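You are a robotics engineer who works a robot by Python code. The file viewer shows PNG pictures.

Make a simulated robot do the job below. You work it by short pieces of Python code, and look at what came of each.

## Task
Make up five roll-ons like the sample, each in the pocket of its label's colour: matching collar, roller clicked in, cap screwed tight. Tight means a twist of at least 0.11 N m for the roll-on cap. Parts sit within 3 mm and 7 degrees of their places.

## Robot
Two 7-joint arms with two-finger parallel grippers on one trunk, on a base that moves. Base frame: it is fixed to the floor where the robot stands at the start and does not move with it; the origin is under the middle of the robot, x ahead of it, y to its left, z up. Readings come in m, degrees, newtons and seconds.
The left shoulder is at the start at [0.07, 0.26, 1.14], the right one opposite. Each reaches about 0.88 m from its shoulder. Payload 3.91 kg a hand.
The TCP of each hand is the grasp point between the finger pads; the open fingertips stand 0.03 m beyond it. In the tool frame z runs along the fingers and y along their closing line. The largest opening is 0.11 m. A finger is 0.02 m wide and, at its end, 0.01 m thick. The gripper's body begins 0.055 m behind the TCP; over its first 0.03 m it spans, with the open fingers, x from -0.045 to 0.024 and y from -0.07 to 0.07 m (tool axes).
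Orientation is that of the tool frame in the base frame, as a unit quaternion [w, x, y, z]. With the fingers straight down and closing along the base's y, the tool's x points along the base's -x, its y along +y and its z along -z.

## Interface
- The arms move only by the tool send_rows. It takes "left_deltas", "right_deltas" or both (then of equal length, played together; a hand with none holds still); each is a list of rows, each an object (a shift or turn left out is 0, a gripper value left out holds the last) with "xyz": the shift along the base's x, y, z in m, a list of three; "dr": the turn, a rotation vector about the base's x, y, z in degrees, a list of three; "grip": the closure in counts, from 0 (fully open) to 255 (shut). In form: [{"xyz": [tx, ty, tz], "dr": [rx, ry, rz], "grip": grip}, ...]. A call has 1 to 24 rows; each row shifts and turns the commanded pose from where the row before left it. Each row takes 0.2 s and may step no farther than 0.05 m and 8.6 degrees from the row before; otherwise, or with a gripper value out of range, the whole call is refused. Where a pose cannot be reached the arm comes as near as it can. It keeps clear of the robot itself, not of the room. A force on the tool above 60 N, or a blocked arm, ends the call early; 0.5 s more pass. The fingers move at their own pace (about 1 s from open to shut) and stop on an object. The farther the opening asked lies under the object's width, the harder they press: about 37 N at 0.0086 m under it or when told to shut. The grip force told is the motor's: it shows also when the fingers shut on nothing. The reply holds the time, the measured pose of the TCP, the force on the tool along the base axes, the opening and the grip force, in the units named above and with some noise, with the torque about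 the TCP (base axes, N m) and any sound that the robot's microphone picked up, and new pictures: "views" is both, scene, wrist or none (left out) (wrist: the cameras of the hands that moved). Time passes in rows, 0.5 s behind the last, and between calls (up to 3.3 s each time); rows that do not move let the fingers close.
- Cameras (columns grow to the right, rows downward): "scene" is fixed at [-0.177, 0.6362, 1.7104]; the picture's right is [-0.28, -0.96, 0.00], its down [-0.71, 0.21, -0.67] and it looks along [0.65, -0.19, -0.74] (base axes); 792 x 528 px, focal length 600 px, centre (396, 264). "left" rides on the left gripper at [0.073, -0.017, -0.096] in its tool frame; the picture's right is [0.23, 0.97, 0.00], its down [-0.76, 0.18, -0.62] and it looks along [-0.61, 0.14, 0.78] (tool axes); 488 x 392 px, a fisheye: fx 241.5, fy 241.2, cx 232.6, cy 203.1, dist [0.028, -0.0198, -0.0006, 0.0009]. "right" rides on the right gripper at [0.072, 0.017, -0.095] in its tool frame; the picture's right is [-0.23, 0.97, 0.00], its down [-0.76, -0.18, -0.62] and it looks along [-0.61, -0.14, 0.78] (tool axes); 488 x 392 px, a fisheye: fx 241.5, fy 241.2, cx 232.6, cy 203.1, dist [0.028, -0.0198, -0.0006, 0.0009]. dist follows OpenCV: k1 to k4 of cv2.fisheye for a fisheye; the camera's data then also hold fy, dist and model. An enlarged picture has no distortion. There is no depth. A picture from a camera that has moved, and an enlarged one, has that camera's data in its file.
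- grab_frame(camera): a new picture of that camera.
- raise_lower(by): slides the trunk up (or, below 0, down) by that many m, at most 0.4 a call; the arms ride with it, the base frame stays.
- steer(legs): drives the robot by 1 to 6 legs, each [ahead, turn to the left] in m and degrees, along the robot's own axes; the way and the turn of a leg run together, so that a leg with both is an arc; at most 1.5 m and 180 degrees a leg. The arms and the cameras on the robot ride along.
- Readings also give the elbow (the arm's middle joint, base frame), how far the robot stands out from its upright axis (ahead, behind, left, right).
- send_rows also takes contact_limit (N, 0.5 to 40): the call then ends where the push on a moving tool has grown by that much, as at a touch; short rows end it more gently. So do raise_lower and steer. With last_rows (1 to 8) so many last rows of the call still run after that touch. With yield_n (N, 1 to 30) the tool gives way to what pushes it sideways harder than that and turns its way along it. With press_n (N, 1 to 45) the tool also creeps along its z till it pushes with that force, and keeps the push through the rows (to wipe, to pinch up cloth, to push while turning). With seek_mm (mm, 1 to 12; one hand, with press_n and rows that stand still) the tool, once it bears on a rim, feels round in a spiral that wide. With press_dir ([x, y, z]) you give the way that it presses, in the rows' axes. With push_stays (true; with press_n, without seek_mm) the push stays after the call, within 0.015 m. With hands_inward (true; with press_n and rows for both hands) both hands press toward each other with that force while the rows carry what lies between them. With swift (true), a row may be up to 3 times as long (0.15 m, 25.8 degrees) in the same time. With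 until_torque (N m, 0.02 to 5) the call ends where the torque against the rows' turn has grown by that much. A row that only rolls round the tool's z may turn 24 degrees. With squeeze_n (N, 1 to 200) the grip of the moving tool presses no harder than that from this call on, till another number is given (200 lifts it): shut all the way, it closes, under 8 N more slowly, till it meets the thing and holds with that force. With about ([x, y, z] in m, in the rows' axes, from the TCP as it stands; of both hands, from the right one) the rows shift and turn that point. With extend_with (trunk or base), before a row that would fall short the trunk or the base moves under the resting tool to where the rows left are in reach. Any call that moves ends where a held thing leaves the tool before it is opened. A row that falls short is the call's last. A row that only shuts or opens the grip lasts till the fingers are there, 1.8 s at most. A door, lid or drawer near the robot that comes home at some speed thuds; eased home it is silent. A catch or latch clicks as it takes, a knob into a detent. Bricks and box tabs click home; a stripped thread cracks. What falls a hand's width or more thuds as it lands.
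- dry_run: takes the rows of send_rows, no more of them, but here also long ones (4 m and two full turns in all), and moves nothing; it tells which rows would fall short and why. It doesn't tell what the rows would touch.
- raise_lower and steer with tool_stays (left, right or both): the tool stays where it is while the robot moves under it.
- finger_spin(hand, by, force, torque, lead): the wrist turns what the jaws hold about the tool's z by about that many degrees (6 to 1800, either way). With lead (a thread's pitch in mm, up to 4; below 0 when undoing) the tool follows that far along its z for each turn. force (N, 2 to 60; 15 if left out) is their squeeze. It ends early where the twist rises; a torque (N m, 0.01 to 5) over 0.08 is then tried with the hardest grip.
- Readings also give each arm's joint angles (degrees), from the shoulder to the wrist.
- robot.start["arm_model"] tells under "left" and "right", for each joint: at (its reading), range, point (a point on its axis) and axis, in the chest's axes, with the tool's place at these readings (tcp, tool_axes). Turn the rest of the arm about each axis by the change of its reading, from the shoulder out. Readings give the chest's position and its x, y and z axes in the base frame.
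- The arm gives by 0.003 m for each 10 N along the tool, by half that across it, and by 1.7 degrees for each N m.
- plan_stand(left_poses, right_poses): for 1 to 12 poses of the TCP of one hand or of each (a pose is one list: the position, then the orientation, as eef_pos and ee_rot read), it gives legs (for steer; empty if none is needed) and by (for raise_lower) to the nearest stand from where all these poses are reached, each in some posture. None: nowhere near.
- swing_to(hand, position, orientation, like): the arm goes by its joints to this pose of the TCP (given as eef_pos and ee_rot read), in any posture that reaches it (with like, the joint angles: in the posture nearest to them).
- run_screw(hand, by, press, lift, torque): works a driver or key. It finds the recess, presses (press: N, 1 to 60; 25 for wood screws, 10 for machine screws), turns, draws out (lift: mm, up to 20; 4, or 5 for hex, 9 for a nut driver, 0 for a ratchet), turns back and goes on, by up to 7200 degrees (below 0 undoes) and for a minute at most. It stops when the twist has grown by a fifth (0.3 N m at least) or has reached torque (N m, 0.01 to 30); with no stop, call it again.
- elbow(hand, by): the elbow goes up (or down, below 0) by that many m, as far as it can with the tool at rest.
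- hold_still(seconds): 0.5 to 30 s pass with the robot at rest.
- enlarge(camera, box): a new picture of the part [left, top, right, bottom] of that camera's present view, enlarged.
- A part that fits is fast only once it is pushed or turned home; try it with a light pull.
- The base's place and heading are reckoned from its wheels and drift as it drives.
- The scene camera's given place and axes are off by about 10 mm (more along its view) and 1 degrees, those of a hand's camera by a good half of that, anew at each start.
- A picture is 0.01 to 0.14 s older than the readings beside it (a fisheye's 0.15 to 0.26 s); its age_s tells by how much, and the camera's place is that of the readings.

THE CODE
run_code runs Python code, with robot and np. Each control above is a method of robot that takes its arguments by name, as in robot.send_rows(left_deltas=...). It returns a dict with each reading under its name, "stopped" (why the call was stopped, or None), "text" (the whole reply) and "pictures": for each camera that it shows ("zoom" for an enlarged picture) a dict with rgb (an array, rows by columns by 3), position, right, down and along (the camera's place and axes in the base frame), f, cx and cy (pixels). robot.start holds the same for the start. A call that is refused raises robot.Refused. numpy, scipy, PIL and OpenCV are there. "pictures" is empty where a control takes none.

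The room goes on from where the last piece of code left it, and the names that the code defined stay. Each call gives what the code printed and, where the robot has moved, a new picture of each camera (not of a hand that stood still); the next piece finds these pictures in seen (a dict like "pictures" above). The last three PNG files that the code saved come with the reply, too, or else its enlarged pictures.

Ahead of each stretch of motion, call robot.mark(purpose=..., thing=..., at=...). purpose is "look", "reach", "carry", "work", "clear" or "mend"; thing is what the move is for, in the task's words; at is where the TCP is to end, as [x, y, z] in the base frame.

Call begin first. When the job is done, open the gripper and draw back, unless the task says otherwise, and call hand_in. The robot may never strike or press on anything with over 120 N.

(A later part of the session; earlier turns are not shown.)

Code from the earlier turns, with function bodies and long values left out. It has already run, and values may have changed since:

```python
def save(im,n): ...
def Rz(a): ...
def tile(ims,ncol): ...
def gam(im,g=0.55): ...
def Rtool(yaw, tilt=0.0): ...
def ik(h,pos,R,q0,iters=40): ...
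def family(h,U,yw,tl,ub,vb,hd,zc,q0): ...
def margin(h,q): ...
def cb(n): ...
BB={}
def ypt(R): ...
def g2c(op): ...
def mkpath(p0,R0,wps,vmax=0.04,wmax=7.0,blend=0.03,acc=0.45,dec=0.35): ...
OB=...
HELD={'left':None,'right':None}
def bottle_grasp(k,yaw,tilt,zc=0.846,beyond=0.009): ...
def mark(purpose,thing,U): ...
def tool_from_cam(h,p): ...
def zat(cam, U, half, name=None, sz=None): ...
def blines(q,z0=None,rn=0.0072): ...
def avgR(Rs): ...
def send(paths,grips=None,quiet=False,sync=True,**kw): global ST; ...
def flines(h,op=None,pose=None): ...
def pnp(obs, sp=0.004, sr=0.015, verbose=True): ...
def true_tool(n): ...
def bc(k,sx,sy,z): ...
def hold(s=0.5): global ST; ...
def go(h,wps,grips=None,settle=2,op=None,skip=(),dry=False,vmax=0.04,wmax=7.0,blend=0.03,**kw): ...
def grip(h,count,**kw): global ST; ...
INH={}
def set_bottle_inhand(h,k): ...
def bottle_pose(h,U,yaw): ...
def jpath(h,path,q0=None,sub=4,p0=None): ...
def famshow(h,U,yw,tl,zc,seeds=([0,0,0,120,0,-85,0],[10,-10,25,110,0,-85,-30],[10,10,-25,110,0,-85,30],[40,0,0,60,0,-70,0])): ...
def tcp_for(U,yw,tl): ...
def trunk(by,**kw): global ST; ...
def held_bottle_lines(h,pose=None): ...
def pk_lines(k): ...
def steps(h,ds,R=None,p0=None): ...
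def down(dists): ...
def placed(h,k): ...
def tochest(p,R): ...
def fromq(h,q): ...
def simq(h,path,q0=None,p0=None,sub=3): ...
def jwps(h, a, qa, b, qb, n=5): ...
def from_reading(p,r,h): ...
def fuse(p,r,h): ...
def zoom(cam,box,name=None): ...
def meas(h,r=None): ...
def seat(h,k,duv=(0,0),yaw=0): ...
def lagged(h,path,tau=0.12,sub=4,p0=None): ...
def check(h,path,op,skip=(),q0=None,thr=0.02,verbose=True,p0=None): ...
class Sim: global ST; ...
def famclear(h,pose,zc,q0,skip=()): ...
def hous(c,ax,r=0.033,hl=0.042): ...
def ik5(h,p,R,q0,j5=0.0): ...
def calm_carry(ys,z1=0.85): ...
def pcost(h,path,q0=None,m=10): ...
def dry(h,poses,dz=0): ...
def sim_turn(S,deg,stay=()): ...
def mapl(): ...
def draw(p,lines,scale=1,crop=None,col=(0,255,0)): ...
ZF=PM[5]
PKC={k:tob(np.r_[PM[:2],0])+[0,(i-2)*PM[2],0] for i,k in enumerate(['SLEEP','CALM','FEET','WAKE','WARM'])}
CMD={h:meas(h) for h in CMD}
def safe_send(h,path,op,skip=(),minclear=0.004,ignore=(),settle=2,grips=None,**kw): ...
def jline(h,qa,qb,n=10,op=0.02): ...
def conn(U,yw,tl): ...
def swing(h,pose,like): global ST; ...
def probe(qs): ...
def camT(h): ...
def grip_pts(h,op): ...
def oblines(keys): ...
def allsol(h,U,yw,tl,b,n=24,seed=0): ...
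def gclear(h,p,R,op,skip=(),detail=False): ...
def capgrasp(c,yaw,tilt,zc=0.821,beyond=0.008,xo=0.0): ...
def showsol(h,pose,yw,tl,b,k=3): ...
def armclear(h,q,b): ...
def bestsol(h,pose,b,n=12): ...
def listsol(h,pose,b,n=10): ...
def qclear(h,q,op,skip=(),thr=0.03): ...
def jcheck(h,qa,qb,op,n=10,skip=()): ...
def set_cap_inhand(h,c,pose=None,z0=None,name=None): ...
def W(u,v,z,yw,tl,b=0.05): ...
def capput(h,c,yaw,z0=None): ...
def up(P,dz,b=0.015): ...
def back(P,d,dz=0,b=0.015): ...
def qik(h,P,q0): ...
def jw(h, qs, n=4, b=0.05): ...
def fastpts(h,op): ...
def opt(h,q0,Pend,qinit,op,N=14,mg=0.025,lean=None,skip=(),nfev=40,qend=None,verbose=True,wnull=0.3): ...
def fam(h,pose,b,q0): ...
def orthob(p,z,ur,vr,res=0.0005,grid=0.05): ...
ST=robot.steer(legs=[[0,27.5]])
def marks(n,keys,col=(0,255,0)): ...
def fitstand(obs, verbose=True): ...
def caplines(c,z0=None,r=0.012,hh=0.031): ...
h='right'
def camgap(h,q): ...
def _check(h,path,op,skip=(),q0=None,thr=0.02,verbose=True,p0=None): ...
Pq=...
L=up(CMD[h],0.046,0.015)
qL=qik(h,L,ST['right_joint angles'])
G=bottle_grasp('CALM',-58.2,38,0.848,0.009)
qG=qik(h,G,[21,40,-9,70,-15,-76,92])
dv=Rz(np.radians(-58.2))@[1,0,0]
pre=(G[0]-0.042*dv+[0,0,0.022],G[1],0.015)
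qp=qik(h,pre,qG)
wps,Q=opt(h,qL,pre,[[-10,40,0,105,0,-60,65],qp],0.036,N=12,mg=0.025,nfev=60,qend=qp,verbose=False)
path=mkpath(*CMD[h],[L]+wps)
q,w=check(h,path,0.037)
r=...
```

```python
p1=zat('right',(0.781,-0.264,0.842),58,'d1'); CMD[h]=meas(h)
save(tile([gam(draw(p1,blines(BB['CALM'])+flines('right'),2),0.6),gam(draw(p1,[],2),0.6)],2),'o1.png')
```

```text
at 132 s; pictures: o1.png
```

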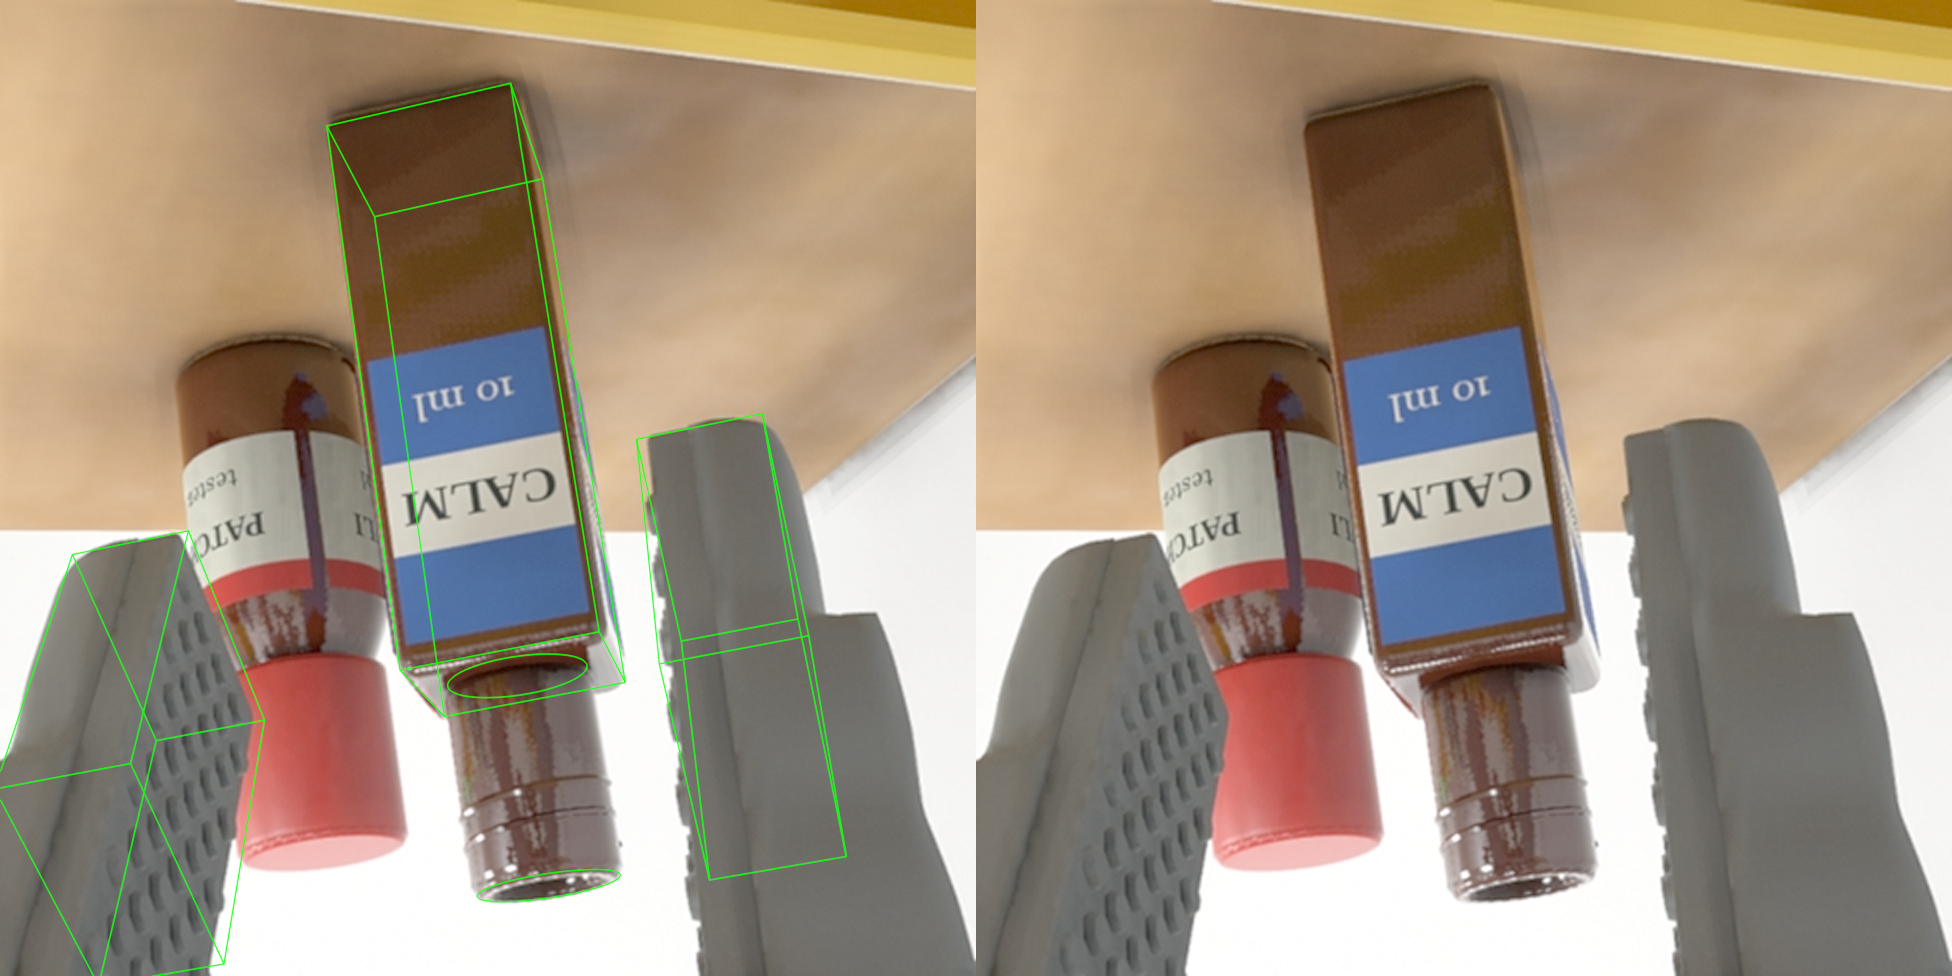

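```python
BB['CALM'][:2]+=-0.0005*dv[:2]
G=bottle_grasp('CALM',-58.2,38,0.848,0.009)
path=mkpath(*CMD[h],[(G[0]-0.018*dv+[0,0,0.004],G[1],0.01),G],vmax=0.025)
r=safe_send(h,path,0.037,skip=('CALM',),settle=1)
if r and not r['stopped']:
    grip(h,255,squeeze_n=20)
    CMD[h]=meas(h); set_bottle_inhand(h,'CALM')
    p1=zat('right',(0.781,-0.264,0.842),75,'d2')
    save(gam(draw(p1,held_bottle_lines(h),2),0.6),'o1.png')
```

```text
right rows 4 ik err 0.0002 joint margin 38 0 [  5.  37.   1.  83.  -1. -77.  74.] end q [  9.  37.   2.  73.  -3. -70.  72.] max dq [1. 0. 0. 5. 1. 3. 1.] elbow [ 0.405 -0.158  1.06 ] 
  near: {'finger/chanR': (0.0158, 0), 'finger/patch': (0.0184, 3)}
right U [ 0.7743 -0.2535  0.8649] ypt [-58.21  38.19   0.02] err mm [ 0.4 -0.7  0.3] deg [-0.15 -0.12 -0.01] read-cam [-0.4  0.  -0.5] 
  F [-0.1  0.8  0.2] T [-0.01 -0.03  0.02] open 0.0371 gf 0.1 q [8.7, 36.9, 2.0, 73.5, -2.2, -70.3, 71.7] elbow [ 0.403 -0.158  1.06 ] chest z 1.3538
t 133.3 stopped: None ["right joints allow a turn about the tool's z of: [280.0, -360.0]", 'stops so far: 1']
open 0.0204 gf 17.8 F [-0.8  0.3  0.2] ["right joints allow a turn about the tool's z of: [280.0, -360.0]", 'stops so far: 1']
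in hand [0.031  0.     0.0584] 38.19
at 135 s; pictures: scene, right, o1.png
```

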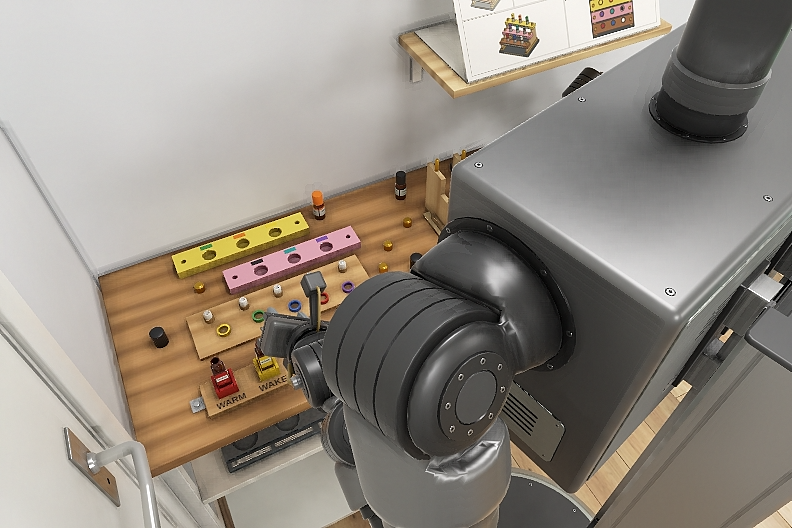

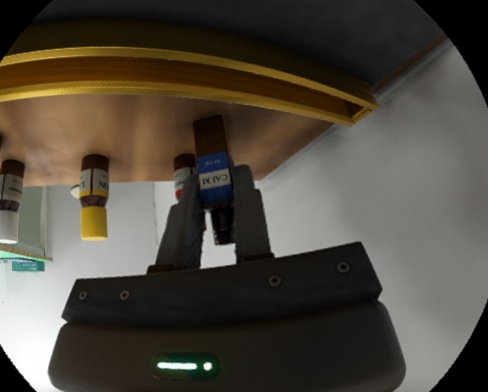

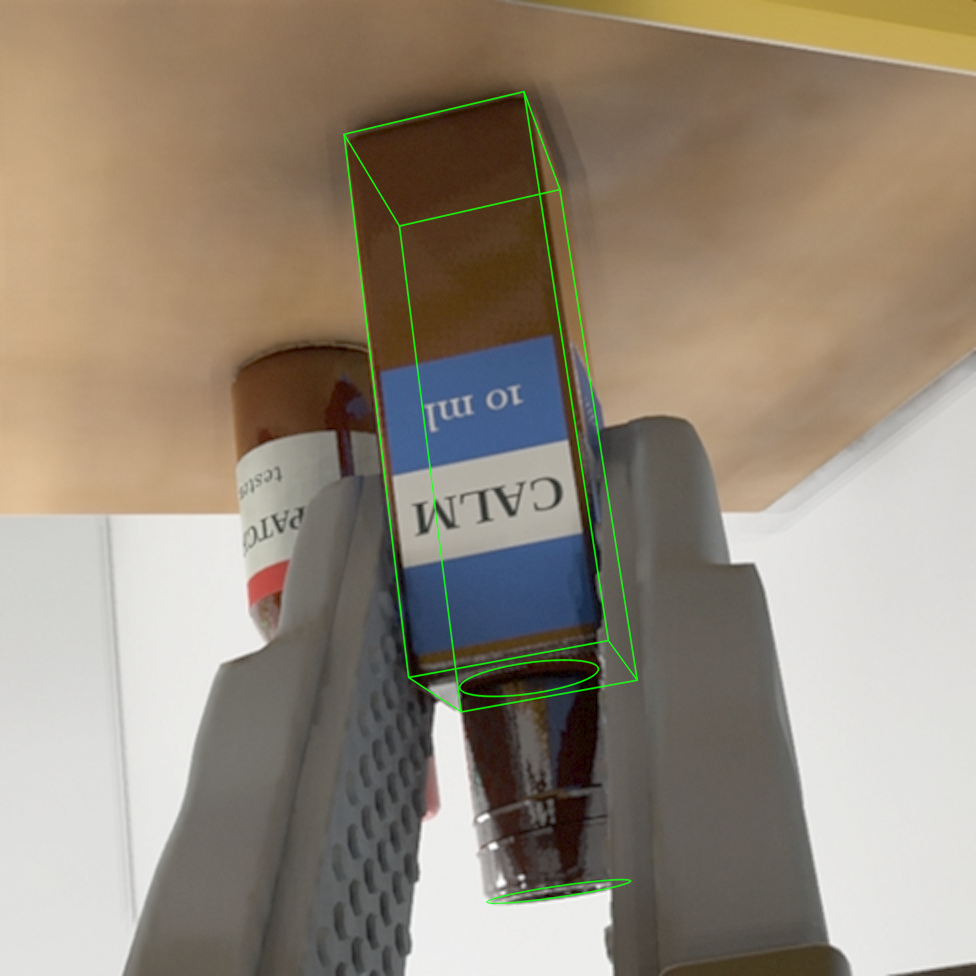

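```python
G=CMD[h]; d=INH[h][0]-0.0006*Rtool(0,38).T@[-1,0,0]; INH[h]=(d,38.1); print(INH[h])
L=(G[0]-0.010*dv+[0,0,0.04],G[1],0.015); qL=qik(h,L,ST['right_joint angles'])
Pq=bottle_pose(h,[PKC['CALM'][0],PKC['CALM'][1],ZF],90); qP=qik(h,Pq,[40,13,-74,93,-45,-36,55]); H=up(Pq,0.05); qH=qik(h,H,qP)
OB['frfront']=('b',[0.578,0.10,0.79],[0.66,0.19,0.878])
init=[[-4,48,-7,98,1,-65,73],[-7,51,-16,105,3,-57,66],[-9,54,-24,113,5,-53,56],[-10,60,-30,124,-2,-49,50],[-5,62,-37,130,-17,-47,46],[6,49,-46,128,-29,-45,51],[19,40,-52,124,-43,-43,60],[32,28,-62,114,-52,-43,68],qH]
wps,Q=opt(h,qL,H,init,0.02,N=24,mg=0.02,nfev=70,qend=qH,lean=11); OB.pop('frfront')
path=mkpath(*CMD[h],[L]+wps[:-1]+[H[:2]+(0.015,),up(Pq,0.028)],vmax=0.038); check(h,path,0.02); print(simq(h,path)[::3].round(0))
```

```text
(array([0.0305, 0.    , 0.0587]), 38.1)
opt cost 52.2 in 9.3s
    [ -0.  46.  -7.  92.   1. -68.  71.] [ 0.771 -0.213  0.923] [-41.  48.  -1.] clr 0.020 viol 0.0
    [ -4.  48. -11. 101.  -0. -61.  68.] [ 0.763 -0.147  0.928] [-24.  50.  -1.] clr 0.020 viol 0.7
    [ -9.  51. -16. 108.   0. -55.  63.] [ 0.727 -0.09   0.913] [-7. 49. -4.] clr 0.023 viol 0.2
    [-14.  55. -21. 117.   0. -51.  55.] [ 0.674 -0.04   0.912] [10. 46. -8.] clr 0.021 viol 0.0
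    [-17.  59. -24. 126.  -4. -49.  51.] [0.613 0.008 0.919] [27. 42. -9.] clr 0.020 viol 0.0
    [-15.  61. -30. 132. -14. -46.  51.] [0.552 0.062 0.923] [44. 39. -6.] clr 0.020 viol 0.1
    [ -6.  57. -36. 134. -26. -44.  53.] [0.524 0.127 0.93 ] [56. 40. -2.] clr 0.028 viol 0.0
    [  6.  48. -42. 132. -37. -45.  55.] [0.53  0.2   0.937] [64. 43. -3.] clr 0.029 viol 0.0
    [ 16.  37. -47. 126. -44. -48.  54.] [0.544 0.276 0.942] [71. 44. -5.] clr 0.061 viol 0.0
    [ 23.  26. -51. 118. -48. -51.  51.] [0.556 0.352 0.943] [76. 44. -8.] clr 0.026 viol 0.0
    [ 29.  17. -54. 109. -53. -51.  52.] [0.552 0.416 0.938] [82. 42. -7.] clr 0.020 viol 0.0
    [ 34.   9. -56.  99. -65. -44.  59.] [0.522 0.457 0.927] [90. 38. -0.] clr 0.021 viol 0.0
right rows 30 ik err 0.0003 joint margin 10 18 [ -7.  56. -34. 134. -27. -44.  53.] end q [ 32.  10. -56.  96. -60. -43.  52.] max dq [6. 5. 5. 6. 7. 4. 4.] elbow [0.487 0.062 1.042] 
  near: {'held/pkCALM': (0.0068, 29), 'j6/ledge': (0.0153, 1), 'held/table': (0.0166, 0), 'held/chanL': (0.018, 14)}
  with lag: {'held/table': (0.0016, 0.0), 'held/chanR': (0.0186, 4.75), 'finger/neckSLEEP': (0.0181, 26.25), 'held/inSLEEP': (0.0166, 27.0), 'held/neckSLEEP': (0.0186, 26.5)}
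[[  8.  37.   3.  77.  -3. -73.  71.]
 [  1.  44.  -4.  90.   0. -70.  71.]
 [ -4.  48. -10. 101.  -0. -62.  68.]
 [-10.  51. -16. 109.  -0. -54.  61.]
 [-16.  56. -21. 120.  -2. -51.  53.]
 [-18.  60. -26. 130. -10. -47.  50.]
 [ -7.  56. -34. 134. -27. -44.  53.]
 [ 11.  42. -43. 129. -42. -47.  55.]
 [ 23.  26. -50. 118. -48. -51.  51.]
 [ 33.  11. -55. 102. -62. -46.  57.]]
at 135 s; pictures: none, as the robot has not moved
```

```python
mark('carry','CALM bottle',Pq[0])
r=safe_send(h,path,0.02,settle=2)
pl=zat('left',(0.5224,0.4695,0.85),40,'e1'); pr=zat('right',(0.5224,0.4695,0.84),55,'e2')
Ls=held_bottle_lines(h)+pk_lines('CALM')
save(tile([gam(draw(pl,Ls,2),0.7),gam(draw(pr,Ls,2),0.7)],2),'o1.png')
```

```text
right rows 30 ik err 0.0003 joint margin 10 18 [ -7.  56. -34. 134. -27. -44.  53.] end q [ 32.  10. -56.  96. -60. -43.  52.] max dq [6. 5. 5. 6. 7. 4. 4.] elbow [0.487 0.062 1.042] 
  near: {'held/pkCALM': (0.0068, 29), 'j6/ledge': (0.0153, 1), 'held/table': (0.0166, 0), 'held/chanL': (0.018, 14)}
  with lag: {'held/table': (0.0016, 0.0), 'held/chanR': (0.0186, 4.75), 'finger/neckSLEEP': (0.0181, 26.25), 'held/inSLEEP': (0.0166, 27.0), 'held/neckSLEEP': (0.0186, 26.5)}
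right U [0.5225 0.4577 0.9046] ypt [89.88 37.88 -0.25] err mm [ 0.1  0.3 -0.5] deg [-0.22 -0.25 -0.12] read-cam [-0.3 -0.1 -1. ] 
  F [ 1.2 -1.3 -0.9] T [0.01 0.03 0.02] open 0.0202 gf 16.9 q [31.4, 9.5, -55.7, 96.4, -60.2, -44.0, 52.2] elbow [0.484 0.06  1.042] chest z 1.3551
t 141.8 stopped: None ["right joints allow a turn about the tool's z of: [140.0, -270.0]", 'stops so far: 1']
at 142 s; pictures: scene, right, o1.png
```

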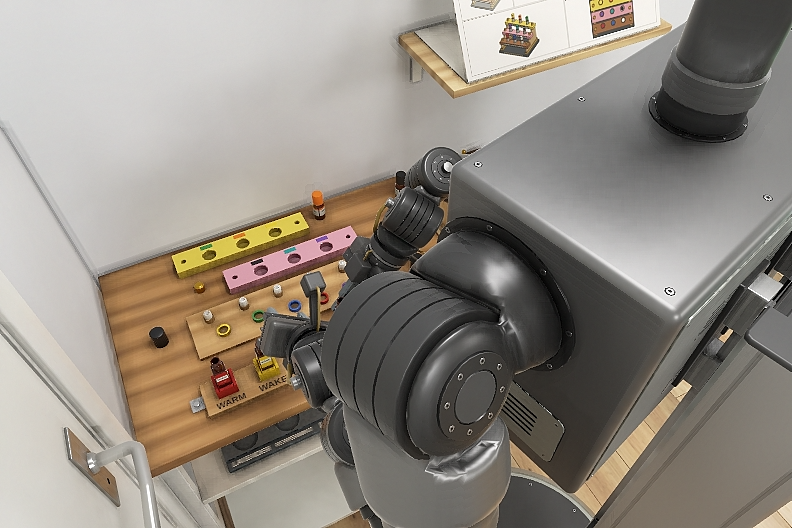

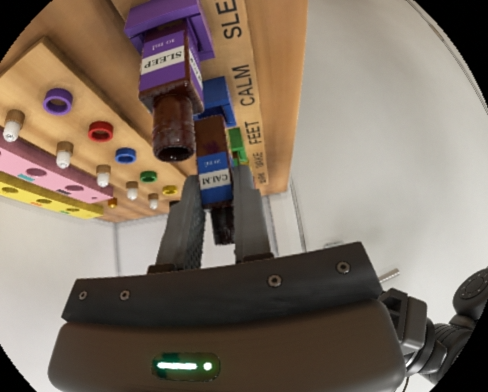

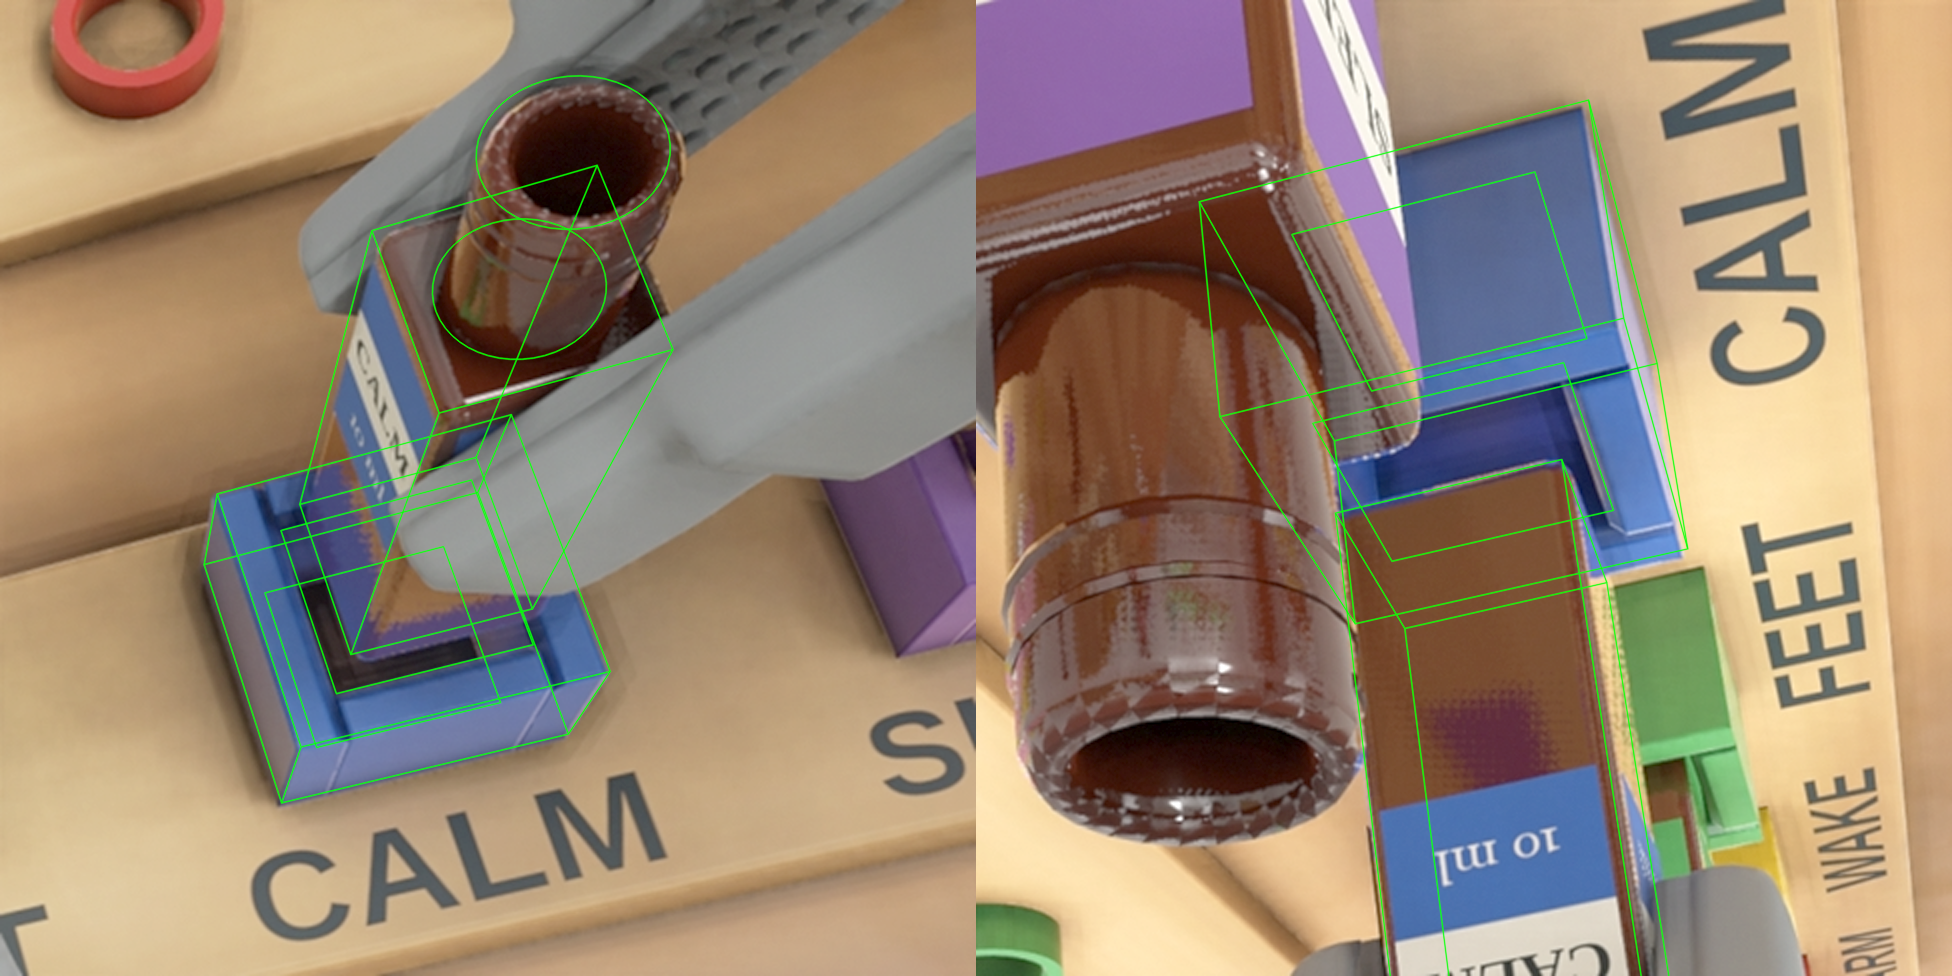

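```python
base=CMD[h][0]+CMD[h][1]@INH[h][0]; print(base)
left_=base[2]-0.002-ZF; n=int(np.ceil((left_-0.004)/0.005)); ds=[(left_-0.004)/n]*n+[0.002]+[0.001]*5
r=send({h:steps(h,[[0.0004,0.0007,-0.002]]+down(ds))},contact_limit=4)
print('base',CMD[h][0]+CMD[h][1]@INH[h][0])
```

```text
[0.5228 0.4696 0.8395]
right U [0.5219 0.4586 0.8781] ypt [89.89 37.92 -0.27] err mm [-1.   0.2  4. ] deg [ 0.04 -0.01  0.01] read-cam [-1.2 -1.  -0.8] 
  F [0.1 0.7 1. ] T [0.03 0.01 0.  ] open 0.0202 gf 17.6 q [29.5, 9.7, -57.0, 92.4, -53.8, -42.4, 45.0] elbow [0.476 0.059 1.034] chest z 1.3551
t 144.7 stopped: stopped in row 12 (right hand): the force on the tool changed by as much as was asked; the commanded pose now lies on the row's line, as far along as the tool got ["right joints allow a turn about the tool's z of: [120.0, -270.0]", 'stops so far: 1', "stopped in row 12 (right hand): the force on the tool changed by as much as was asked; the commanded pose now lies on the row's line, as far along as the tool got"]
base [0.5222 0.4706 0.813 ]
at 145 s; pictures: scene, right
```

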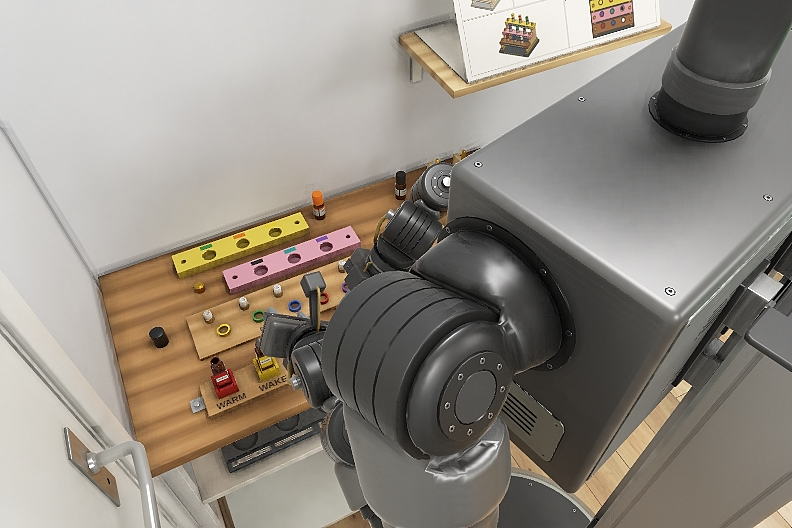

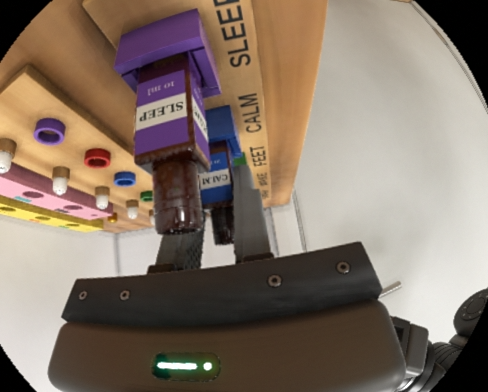

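```python
POS={'colP':(0.624,0.419,0.84),'colY':(0.634,0.656,0.84),'rol5':(0.672,0.409,0.85),'rol1':(0.672,0.673,0.85),'sleepHi':(0.522,0.398,0.975),'sleepLo':(0.522,0.398,0.90),'warmHi':(0.522,0.685,0.975),'warmLo':(0.522,0.685,0.90),'capL':(0.669,0.762,0.845),'capR1':(0.554,-0.029,0.845),'capA':(0.603,0,0.845),'capRhi':(0.56,0.05,0.97)}
def evalstand(b,verbose=False):
    worst=[]; vmax=0
    for k,U in POS.items():
        S=[]
        for q0 in ([50,50,-90,100,-40,-20,100],[20,80,-90,100,-60,-20,100]):
            S=family('left',U,0,0,*b,q0)
            if S: break
        if not S: worst.append((-99,k,None)); continue
        vmax=max(vmax,max(P[3][1] for q,P in S))
        sc=[(min(margin('left',q),q[1]+8,90-abs(q[5]),armclear('left',q,b)[0]*500),k,q.round(0),P[3].round(2)) for q,P in S]
        worst.append(max(sc,key=lambda a:a[0]))
    if verbose:
        for w in worst: print('    ',w)
    worst.sort(key=lambda a:a[0]); return [(round(float(w[0])),w[1]) for w in worst[:3]],round(float(vmax),2)
for b in [(0.125,0.10,hd,zc) for hd in (-8,-15,-22) for zc in (1.1,1.18,1.26,1.34)]: print(b,evalstand(b))
```

```text
(0.125, 0.1, -8, 1.1) ([(-99, 'sleepHi'), (-99, 'sleepLo'), (-99, 'capR1')], 0.71)
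(0.125, 0.1, -8, 1.18) ([(-99, 'sleepHi'), (-99, 'sleepLo'), (-99, 'capR1')], 0.72)
(0.125, 0.1, -8, 1.26) ([(-99, 'sleepHi'), (-99, 'capR1'), (-99, 'capA')], 0.72)
(0.125, 0.1, -8, 1.34) ([(-99, 'capR1'), (-99, 'capRhi'), (0, 'capA')], 0.72)
(0.125, 0.1, -15, 1.1) ([(-99, 'sleepHi'), (-99, 'sleepLo'), (-99, 'capR1')], 0.7)
(0.125, 0.1, -15, 1.18) ([(-99, 'sleepHi'), (-99, 'sleepLo'), (-99, 'capR1')], 0.71)
(0.125, 0.1, -15, 1.26) ([(-99, 'sleepHi'), (-99, 'capR1'), (-99, 'capA')], 0.71)
(0.125, 0.1, -15, 1.34) ([(-99, 'capR1'), (-99, 'capRhi'), (2, 'capA')], 0.71)
(0.125, 0.1, -22, 1.1) ([(-99, 'sleepHi'), (-99, 'sleepLo'), (-99, 'capR1')], 0.68)
(0.125, 0.1, -22, 1.18) ([(-99, 'sleepHi'), (-99, 'sleepLo'), (-99, 'capR1')], 0.69)
(0.125, 0.1, -22, 1.26) ([(-99, 'sleepHi'), (-99, 'capR1'), (-99, 'capA')], 0.69)
(0.125, 0.1, -22, 1.34) ([(-99, 'capR1'), (-99, 'capA'), (-99, 'capRhi')], 0.69)
at 145 s; pictures: none, as the robot has not moved
```

```python
def outfam(U,b,yw=0,tl=0):
    Rb=Rz(np.radians(b[2])); pos=Rb.T@(np.array(U)-[b[0],b[1],b[3]]); R=Rtool(yw-b[2],tl)
    for q0 in ([90,45,-140,90,-30,10,100],[70,60,-120,100,-50,0,100],[50,50,-90,100,-60,-20,100],[100,30,-140,60,-40,30,60],[20,90,-120,120,-60,-10,120],[60,30,-90,70,-70,-10,60]):
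        q,e,_=ik('left',pos,R,q0,80)
        if e<1e-3 and q[5]>-70: return family('left',U,yw,tl,*b,q)
    return []
def evalstand(b,verbose=False):
    worst=[]; vmax=0
    for k,U in POS.items():
        S=outfam(U,b)
        if not S: worst.append((-99,k,None)); continue
        vmax=max(vmax,max(P[3][1] for q,P in S))
        sc=[(round(float(min(margin('left',np.r_[q[:6],0]),q[1]+8,armclear('left',q,b)[0]*500))),k,q.round(0),P[3].round(2),armclear('left',q,b)) for q,P in S]
        worst.append(max(sc,key=lambda a:a[0]))
    if verbose:
        for w in worst: print('    ',w)
    worst.sort(key=lambda a:a[0]); return [(round(float(w[0])),w[1]) for w in worst[:4]],round(float(vmax),2)
print(evalstand((0.125,0.10,-15,1.34),True))
print(evalstand((0.125,0.10,-15,1.41),True))
```

```text
(32, 'colP', array([  68.,   59., -110.,   99.,  -52.,  -16.,  141.]), array([0.53, 0.58, 1.25]), (0.179, 'j5/back'))
     (38, 'colY', array([  59.,   74., -104.,   70.,  -46.,    5.,  105.]), array([0.46, 0.65, 1.26]), (0.119, 'upper/wall'))
     (29, 'rol5', array([  71.,   55., -109.,   90.,  -55.,  -11.,  139.]), array([0.55, 0.56, 1.25]), (0.137, 'j5/back'))
     (34, 'rol1', array([  62.,   69., -104.,   58.,  -50.,   11.,   99.]), array([0.48, 0.63, 1.26]), (0.121, 'j5/wall'))
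     (8, 'sleepHi', array([  98.,   65., -130.,  136.,  -63.,  -21.,  170.]), array([0.52, 0.61, 1.35]), (0.157, 'upper/wall'))
     (18, 'sleepLo', array([  64.,   66., -102.,  126.,  -66.,  -29.,  159.]), array([0.5 , 0.62, 1.26]), (0.151, 'upper/wall'))
     (38, 'warmHi', array([ -8., 109., -49., 104., -31.,   7., 115.]), array([0.39, 0.68, 1.44]), (0.088, 'upper/wall'))
     (40, 'warmLo', array([-26.,  99., -34.,  96., -30.,   3., 112.]), array([0.4 , 0.69, 1.37]), (0.08, 'upper/wall'))
     (19, 'capL', array([  56.,   59., -113.,   21.,  -46.,   37.,   87.]), array([0.51, 0.58, 1.21]), (0.039, 'j6/wall'))
     (-99, 'capR1', None)
     (2, 'capA', array([ 60.,   2., -85.,  66., -80., -29., 165.]), array([0.57, 0.23, 1.15]), (0.004, 'fore/ledge'))
     (-99, 'capRhi', None)
([(-99, 'capR1'), (-99, 'capRhi'), (2, 'capA'), (8, 'sleepHi')], 0.71)
     (39, 'colP', array([  58.,   54., -108.,   87.,  -45.,  -16.,  134.]), array([0.53, 0.56, 1.27]), (0.182, 'j5/back'))
     (45, 'colY', array([  48.,   65., -101.,   57.,  -39.,   10.,  103.]), array([0.48, 0.62, 1.28]), (0.136, 'j5/wall'))
     (36, 'rol5', array([  61.,   50., -107.,   78.,  -48.,  -10.,  133.]), array([0.55, 0.53, 1.27]), (0.14, 'j5/back'))
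     (39, 'rol1', array([ 18.,  35.,  43.,  41., -43., -75.,   4.]), array([0.43, 0.53, 1.14]), (0.106, 'j6/wall'))
     (17, 'sleepHi', array([  65.,   67., -102.,  127.,  -66.,  -28.,  160.]), array([0.5 , 0.62, 1.33]), (0.15, 'upper/wall'))
     (29, 'sleepLo', array([ 52.,  63., -99., 115., -55., -32., 148.]), array([0.49, 0.6 , 1.28]), (0.161, 'upper/wall'))
     (40, 'warmHi', array([-25., 100., -35.,  96., -29.,   3., 112.]), array([0.4 , 0.68, 1.44]), (0.081, 'upper/wall'))
     (40, 'warmLo', array([ 24.,  85., -78.,  85., -35.,  -0., 104.]), array([0.39, 0.69, 1.36]), (0.079, 'upper/wall'))
     (-99, 'capL', None)
     (3, 'capR1', array([ 44.,  -5., -67.,  54., -75., -50., 146.]), array([0.5 , 0.21, 1.15]), (0.047, 'j5/ledge'))
     (6, 'capA', array([ 43.,  -2., -57.,  50., -73., -54., 133.]), array([0.51, 0.22, 1.15]), (0.016, 'fore/ledge'))
     (-99, 'capRhi', None)
([(-99, 'capL'), (-99, 'capRhi'), (3, 'capR1'), (6, 'capA')], 0.7)
at 145 s; pictures: none, as the robot has not moved
```

```python
POS['capRhi']=(0.555,0.06,0.90); POS['midHi']=(0.56,0.25,0.97)
def stand_from_sh(us,vs,hd,zc):
    o=Rz(np.radians(hd))@[0.07,0.26,0]; return (round(us-o[0],3),round(vs-o[1],3),hd,zc)
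for us,vs in ((0.22,0.35),(0.27,0.35),(0.24,0.31)):
  for hd in (-30,-42,-54):
    for zc in (1.31,1.37):
        b=stand_from_sh(us,vs,hd,zc); print(us,vs,b,evalstand(b))
```

```text
0.22 0.35 (np.float64(0.029), np.float64(0.16), -30, 1.31) ([(-99, 'capRhi'), (-99, 'midHi'), (1, 'sleepHi'), (4, 'capR1')], 0.72)
0.22 0.35 (np.float64(0.029), np.float64(0.16), -30, 1.37) ([(-99, 'capL'), (-99, 'capRhi'), (-99, 'midHi'), (10, 'capA')], 0.72)
0.22 0.35 (np.float64(-0.006), np.float64(0.204), -42, 1.31) ([(-99, 'sleepHi'), (-99, 'capRhi'), (-99, 'midHi'), (4, 'capR1')], 0.72)
0.22 0.35 (np.float64(-0.006), np.float64(0.204), -42, 1.37) ([(-99, 'capL'), (-99, 'capRhi'), (-99, 'midHi'), (16, 'capA')], 0.72)
0.22 0.35 (np.float64(-0.031), np.float64(0.254), -54, 1.31) ([(-99, 'sleepHi'), (-99, 'capRhi'), (-99, 'midHi'), (4, 'capR1')], 0.72)
0.22 0.35 (np.float64(-0.031), np.float64(0.254), -54, 1.37) ([(-99, 'capL'), (-99, 'capRhi'), (-99, 'midHi'), (13, 'warmLo')], 0.72)
0.27 0.35 (np.float64(0.079), np.float64(0.16), -30, 1.31) ([(-99, 'sleepHi'), (-99, 'capR1'), (-99, 'capA'), (-99, 'capRhi')], 0.73)
0.27 0.35 (np.float64(0.079), np.float64(0.16), -30, 1.37) ([(-99, 'sleepHi'), (-99, 'capRhi'), (-99, 'midHi'), (2, 'capA')], 0.73)
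0.27 0.35 (np.float64(0.044), np.float64(0.204), -42, 1.31) ([(-99, 'capR1'), (-99, 'capA'), (-99, 'capRhi'), (-99, 'midHi')], 0.73)
0.27 0.35 (np.float64(0.044), np.float64(0.204), -42, 1.37) ([(-99, 'sleepHi'), (-99, 'capRhi'), (-99, 'midHi'), (2, 'capA')], 0.73)
0.27 0.35 (np.float64(0.019), np.float64(0.254), -54, 1.31) ([(-99, 'capR1'), (-99, 'capA'), (-99, 'capRhi'), (-99, 'midHi')], 0.73)
0.27 0.35 (np.float64(0.019), np.float64(0.254), -54, 1.37) ([(-99, 'capRhi'), (-99, 'midHi'), (2, 'capA'), (9, 'sleepHi')], 0.73)
0.24 0.31 (np.float64(0.049), np.float64(0.12), -30, 1.31) ([(-99, 'capR1'), (-99, 'capRhi'), (-99, 'midHi'), (-3, 'capA')], 0.69)
0.24 0.31 (np.float64(0.049), np.float64(0.12), -30, 1.37) ([(-99, 'capL'), (-99, 'capRhi'), (-99, 'midHi'), (4, 'capA')], 0.68)
0.24 0.31 (np.float64(0.014), np.float64(0.164), -42, 1.31) ([(-99, 'capR1'), (-99, 'capRhi'), (-99, 'midHi'), (-3, 'capA')], 0.69)
0.24 0.31 (np.float64(0.014), np.float64(0.164), -42, 1.37) ([(-99, 'capL'), (-99, 'capRhi'), (-99, 'midHi'), (4, 'capA')], 0.68)
0.24 0.31 (np.float64(-0.011), np.float64(0.214), -54, 1.31) ([(-99, 'capR1'), (-99, 'capRhi'), (-99, 'midHi'), (-3, 'capA')], 0.69)
0.24 0.31 (np.float64(-0.011), np.float64(0.214), -54, 1.37) ([(-99, 'capL'), (-99, 'capRhi'), (-99, 'midHi'), (4, 'capA')], 0.68)
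at 145 s; pictures: none, as the robot has not moved
```

```python
def evalstand(b,verbose=False):
    worst=[]; vmax=0
    for k,U in POS.items():
        S=outfam(U,b,-90)
        if not S: worst.append((-99,k,None)); continue
        vmax=max(vmax,max(P[3][1] for q,P in S))
        sc=[(round(float(min(margin('left',np.r_[q[:6],0]),q[1]+8,armclear('left',q,b)[0]*500))),k,q.round(0),P[3].round(2),armclear('left',q,b)) for q,P in S]
        worst.append(max(sc,key=lambda a:a[0]))
    if verbose:
        for w in worst: print('    ',w)
    worst.sort(key=lambda a:a[0]); return [(round(float(w[0])),w[1]) for w in worst[:4]],round(float(vmax),2)
for us,vs in ((0.22,0.35),(0.255,0.35)):
  for hd in (-15,-30,-45):
    for zc in (1.28,1.35):
        b=stand_from_sh(us,vs,hd,zc); print(us,vs,np.array(b),evalstand(b))
```

```text
0.22 0.35 [  0.085   0.117 -15.      1.28 ] ([(3, 'capR1'), (5, 'capA'), (9, 'sleepHi'), (13, 'capRhi')], 0.72)
0.22 0.35 [  0.085   0.117 -15.      1.35 ] ([(2, 'capR1'), (4, 'capA'), (10, 'capL'), (15, 'capRhi')], 0.72)
0.22 0.35 [  0.029   0.16  -30.      1.28 ] ([(9, 'sleepHi'), (14, 'capA'), (15, 'midHi'), (16, 'sleepLo')], 0.72)
0.22 0.35 [  0.029   0.16  -30.      1.35 ] ([(12, 'capL'), (14, 'capR1'), (14, 'capA'), (16, 'sleepHi')], 0.72)
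0.22 0.35 [ -0.013   0.216 -45.      1.28 ] ([(9, 'sleepHi'), (14, 'capA'), (14, 'midHi'), (16, 'sleepLo')], 0.72)
0.22 0.35 [ -0.013   0.216 -45.      1.35 ] ([(12, 'capL'), (15, 'sleepHi'), (15, 'capA'), (19, 'midHi')], 0.72)
0.255 0.35 [  0.12    0.117 -15.      1.28 ] ([(1, 'sleepHi'), (3, 'capR1'), (6, 'capA'), (10, 'sleepLo')], 0.73)
0.255 0.35 [  0.12    0.117 -15.      1.35 ] ([(2, 'capR1'), (4, 'capA'), (9, 'sleepHi'), (14, 'capRhi')], 0.73)
0.255 0.35 [  0.064   0.16  -30.      1.28 ] ([(1, 'sleepHi'), (8, 'capA'), (10, 'sleepLo'), (12, 'capR1')], 0.73)
0.255 0.35 [  0.064   0.16  -30.      1.35 ] ([(9, 'sleepHi'), (10, 'capA'), (14, 'capRhi'), (15, 'capR1')], 0.73)
0.255 0.35 [  0.022   0.216 -45.      1.28 ] ([(3, 'sleepHi'), (8, 'capA'), (10, 'sleepLo'), (12, 'capL')], 0.73)
0.255 0.35 [  0.022   0.216 -45.      1.35 ] ([(9, 'sleepHi'), (11, 'capA'), (14, 'capRhi'), (19, 'midHi')], 0.72)
at 145 s; pictures: none, as the robot has not moved
```

```python
bC=stand_from_sh(0.225,0.352,-42,1.354); print(np.array(bC)); print(evalstand(bC,True))
for k in ('sleepLo','warmLo','capA','capL','colY'):
    print(k)
    for q,P in outfam(POS[k],bC,-90)[::2]: print('    ',q.round(0),P[3].round(2),armclear('left',q,bC))
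```

```text
[ -0.001   0.206 -42.      1.354]
     (41, 'colP', array([  56.,   75., -103.,   91.,  -43.,   -9.,   55.]), array([0.54, 0.55, 1.28]), (0.187, 'j5/back'))
     (59, 'colY', array([ 12.,  85., -78.,  67., -25.,  16.,  33.]), array([0.49, 0.62, 1.3 ]), (0.129, 'j6/wall'))
     (36, 'rol5', array([  60.,   72., -103.,   81.,  -48.,   -3.,   51.]), array([0.55, 0.53, 1.28]), (0.144, 'j5/back'))
     (52, 'rol1', array([ 27.,  82., -90.,  54., -30.,  25.,  29.]), array([0.5 , 0.6 , 1.28]), (0.114, 'j6/wall'))
     (15, 'sleepHi', array([  1.,  88., -29., 129., -69., -19.,  78.]), array([0.5 , 0.61, 1.33]), (0.152, 'upper/wall'))
     (25, 'sleepLo', array([ 13.,  82., -51., 119., -59., -25.,  69.]), array([0.5 , 0.6 , 1.28]), (0.163, 'upper/wall'))
     (35, 'warmHi', array([  23.,  112., -100.,  102.,  -14.,    9.,   36.]), array([0.43, 0.65, 1.46]), (0.1, 'j6/wall'))
     (46, 'warmLo', array([  2., 101., -92.,  94.,  -0.,   7.,  42.]), array([0.48, 0.63, 1.39]), (0.098, 'j6/wall'))
     (14, 'capL', array([ 15.,  71., -90.,  20., -23.,  49.,  25.]), array([0.49, 0.58, 1.2 ]), (0.027, 'j6/wall'))
     (23, 'capR1', array([  74.,   15., -115.,   62.,  -57.,   -1.,   93.]), array([0.54, 0.17, 1.24]), (0.064, 'j5/ledge'))
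     (14, 'capA', array([  79.,   16., -129.,   61.,  -47.,    9.,   94.]), array([0.55, 0.17, 1.26]), (0.029, 'j5/ledge'))
     (24, 'capRhi', array([  80.,   31., -114.,   90.,  -60.,   -8.,  100.]), array([0.59, 0.26, 1.28]), (0.048, 'upper/ledge'))
     (20, 'midHi', array([  91.,   62., -120.,  119.,  -64.,  -13.,   95.]), array([0.59, 0.46, 1.34]), (0.061, 'j5/ledge'))
([(14, 'capL'), (14, 'capA'), (15, 'sleepHi'), (20, 'midHi')], 0.72)
sleepLo
     [-14.  71. -11. 118. -76. -28.  66.] [0.46 0.62 1.22] (0.148, 'upper/wall')
     [  2.  80. -38. 119. -63. -25.  68.] [0.49 0.61 1.27] (0.158, 'upper/wall')
     [ 25.  83. -65. 119. -57. -24.  69.] [0.51 0.6  1.29] (0.167, 'upper/wall')
     [ 48.  83. -92. 119. -52. -24.  70.] [0.52 0.59 1.3 ] (0.175, 'upper/wall')
     [  72.   82. -119.  119.  -48.  -23.   71.] [0.52 0.58 1.32] (0.184, 'upper/wall')
     [  94.   79. -146.  120.  -41.  -22.   72.] [0.54 0.56 1.33] (0.201, 'upper/wall')
warmLo
     [ 126.  132. -123.   83.  -82.  -23.   -1.] [0.29 0.69 1.2 ] (0.065, 'j5/wall')
     [ 107.  123. -132.   88.  -62.   -8.    9.] [0.32 0.71 1.28] (0.053, 'upper/wall')
     [  85.  113. -135.   91.  -41.    1.   20.] [0.37 0.7  1.34] (0.062, 'upper/wall')
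     [  59.  106. -127.   93.  -22.    5.   30.] [0.42 0.68 1.38] (0.087, 'upper/wall')
     [  31.  102. -111.   94.  -10.    7.   37.] [0.45 0.66 1.39] (0.1, 'j5/wall')
     [  2. 101. -92.  94.  -0.   7.  42.] [0.48 0.63 1.39] (0.098, 'j6/wall')
     [-26. 101. -72.  94.   9.   7.  46.] [0.5  0.61 1.39] (0.098, 'j6/wall')
     [-54. 104. -55.  93.  21.   5.  53.] [0.52 0.58 1.38] (0.098, 'j6/wall')
capA
     [  39.   -9.    1.   48.   75.  -82. -119.] [0.38 0.13 1.08] (0.069, 'j6/ledge')
     [ 34.  -4.  -9.  57.  58. -92. -96.] [0.38 0.17 1.06] (0.078, 'j6/ledge')
     [ 30.  -1.  -8.  65.  33. -95. -73.] [0.38 0.2  1.04] (0.073, 'j6/ledge')
     [ 28.  -1.  -2.  68.   5. -96. -51.] [0.37 0.21 1.04] (0.066, 'j6/ledge')
     [ 29.  -0.   4.  66. -23. -96. -29.] [0.38 0.21 1.04] (0.064, 'j6/ledge')
     [ 32.   1.   8.  60. -49. -94.  -6.] [0.4  0.21 1.05] (0.061, 'j6/ledge')
     [ 37.   5.   3.  51. -70. -87.  17.] [0.44 0.21 1.07] (0.038, 'j5/ledge')
     [ 44.  11. -16.  45. -80. -70.  35.] [0.48 0.22 1.1 ] (0.009, 'j5/ledge')
     [ 50.  16. -41.  45. -80. -50.  49.] [0.5  0.22 1.14] (0.013, 'j5/ledge')
     [ 57.  19. -67.  48. -76. -29.  60.] [0.53 0.21 1.17] (0.009, 'j5/ledge')
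     [ 66.  20. -92.  53. -68. -11.  73.] [0.54 0.21 1.2 ] (0.004, 'j5/ledge')
     [  75.   18. -117.   58.  -55.    3.   86.] [0.55 0.19 1.24] (0.021, 'j5/ledge')
     [  82.   14. -140.   63.  -39.   14.  102.] [0.54 0.16 1.28] (0.036, 'j5/ledge')
capL
     [ 16.  67. -90.  12. -27.  52.  20.] [0.49 0.57 1.19] (0.029, 'j6/wall')
     [ 16.  73. -98.  26. -13.  47.  35.] [0.49 0.59 1.22] (0.023, 'j6/wall')
     [  19.   73. -116.   27.    8.   47.   55.] [0.49 0.59 1.22] (0.021, 'j6/wall')
     [  12.   69. -121.   16.   26.   50.   74.] [0.47 0.6  1.2 ] (0.017, 'j6/wall')
colY
     [   8.   29.   67.   63.   47.  -94. -165.] [0.41 0.47 1.04] (0.138, 'j6/wall')
     [   6.   27.   72.   68.   21.  -96. -143.] [0.39 0.47 1.03] (0.128, 'j6/wall')
     [   6.   26.   79.   69.   -7.  -96. -121.] [0.38 0.47 1.03] (0.127, 'j6/wall')
     [  5.  28.  85.  66. -35. -95. -99.] [0.39 0.48 1.04] (0.122, 'j6/wall')
     [  4.  33.  87.  58. -60. -92. -76.] [0.39 0.51 1.05] (0.123, 'j6/wall')
     [ -2.  39.  79.  49. -77. -81. -53.] [0.4  0.55 1.08] (0.094, 'j5/wall')
     [-10.  46.  61.  46. -81. -60. -36.] [0.4  0.59 1.11] (0.075, 'j5/wall')
     [-19.  54.  41.  49. -78. -36. -22.] [0.4  0.62 1.15] (0.079, 'j5/wall')
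     [-26.  62.  21.  54. -69. -15.  -8.] [0.42 0.64 1.19] (0.104, 'j5/wall')
     [-32.  72.   1.  60. -55.   2.   7.] [0.44 0.64 1.24] (0.123, 'upper/wall')
     [-28.  80. -23.  64. -40.  11.  21.] [0.47 0.63 1.27] (0.132, 'upper/wall')
     [-10.  84. -50.  66. -30.  15.  29.] [0.48 0.62 1.29] (0.131, 'j6/wall')
     [ 12.  85. -78.  67. -25.  16.  33.] [0.49 0.62 1.3 ] (0.129, 'j6/wall')
     [  35.   86. -105.   68.  -21.   17.   37.] [0.5  0.61 1.3 ] (0.129, 'j6/wall')
     [  58.   85. -132.   68.  -17.   18.   40.] [0.5  0.61 1.31] (0.128, 'j6/wall')
at 145 s; pictures: none, as the robot has not moved
```

```python
placed(h,'CALM')
qt=np.array([-15,18,-18,130,-5,-55,30.]); Pt=fromq(h,qt); print(Pt[0],ypt(Pt[1]))
L=(CMD[h][0]+[0,-0.015,0.05],CMD[h][1],0.02); qL=qik(h,L,ST['right_joint angles'])
wps,Q=opt(h,qL,Pt,[qt],0.036,N=10,mg=0.03,nfev=50,qend=qt)
path=mkpath(*CMD[h],[L]+wps,vmax=0.045); q,w=check(h,path,0.036); print(dry(h,path))
```

```text
[0.5927 0.2076 0.9602] [24.78 54.61 11.02]
opt cost 21.2 in 2.5s
    [ 23.  19. -47. 113. -55. -45.  56.] [0.533 0.4   0.948] [79. 47.  2.] clr 0.030 viol 0.0
    [ 12.  24. -41. 120. -41. -46.  51.] [0.547 0.354 0.955] [66. 52.  4.] clr 0.037 viol 0.0
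    [  2.  26. -34. 124. -27. -47.  45.] [0.563 0.307 0.957] [54. 55.  7.] clr 0.066 viol 0.0
    [ -7.  25. -28. 127. -13. -49.  38.] [0.579 0.258 0.958] [40. 57.  9.] clr 0.084 viol 0.0
    [-14.  21. -22. 130.  -1. -55.  30.] [0.593 0.208 0.96 ] [25. 55. 11.] clr 0.045 viol 3.0
right rows 13 ik err 0.0003 joint margin 14 12 [-13.  22. -23. 130.   1. -55.  31.] end q [-13.  22. -23. 130.   1. -55.  31.] max dq [5. 4. 3. 7. 7. 2. 9.] elbow [ 0.253 -0.097  1.003] 
  near: {'finger/inCALM': (0.0066, 0), 'finger/neckCALM': (0.009, 0)}
  with lag: {'finger/pkCALM': (0.0167, 0.0), 'body/neckSLEEP': (0.0134, 0.0)}
every row is in reach
at 145 s; pictures: scene
```

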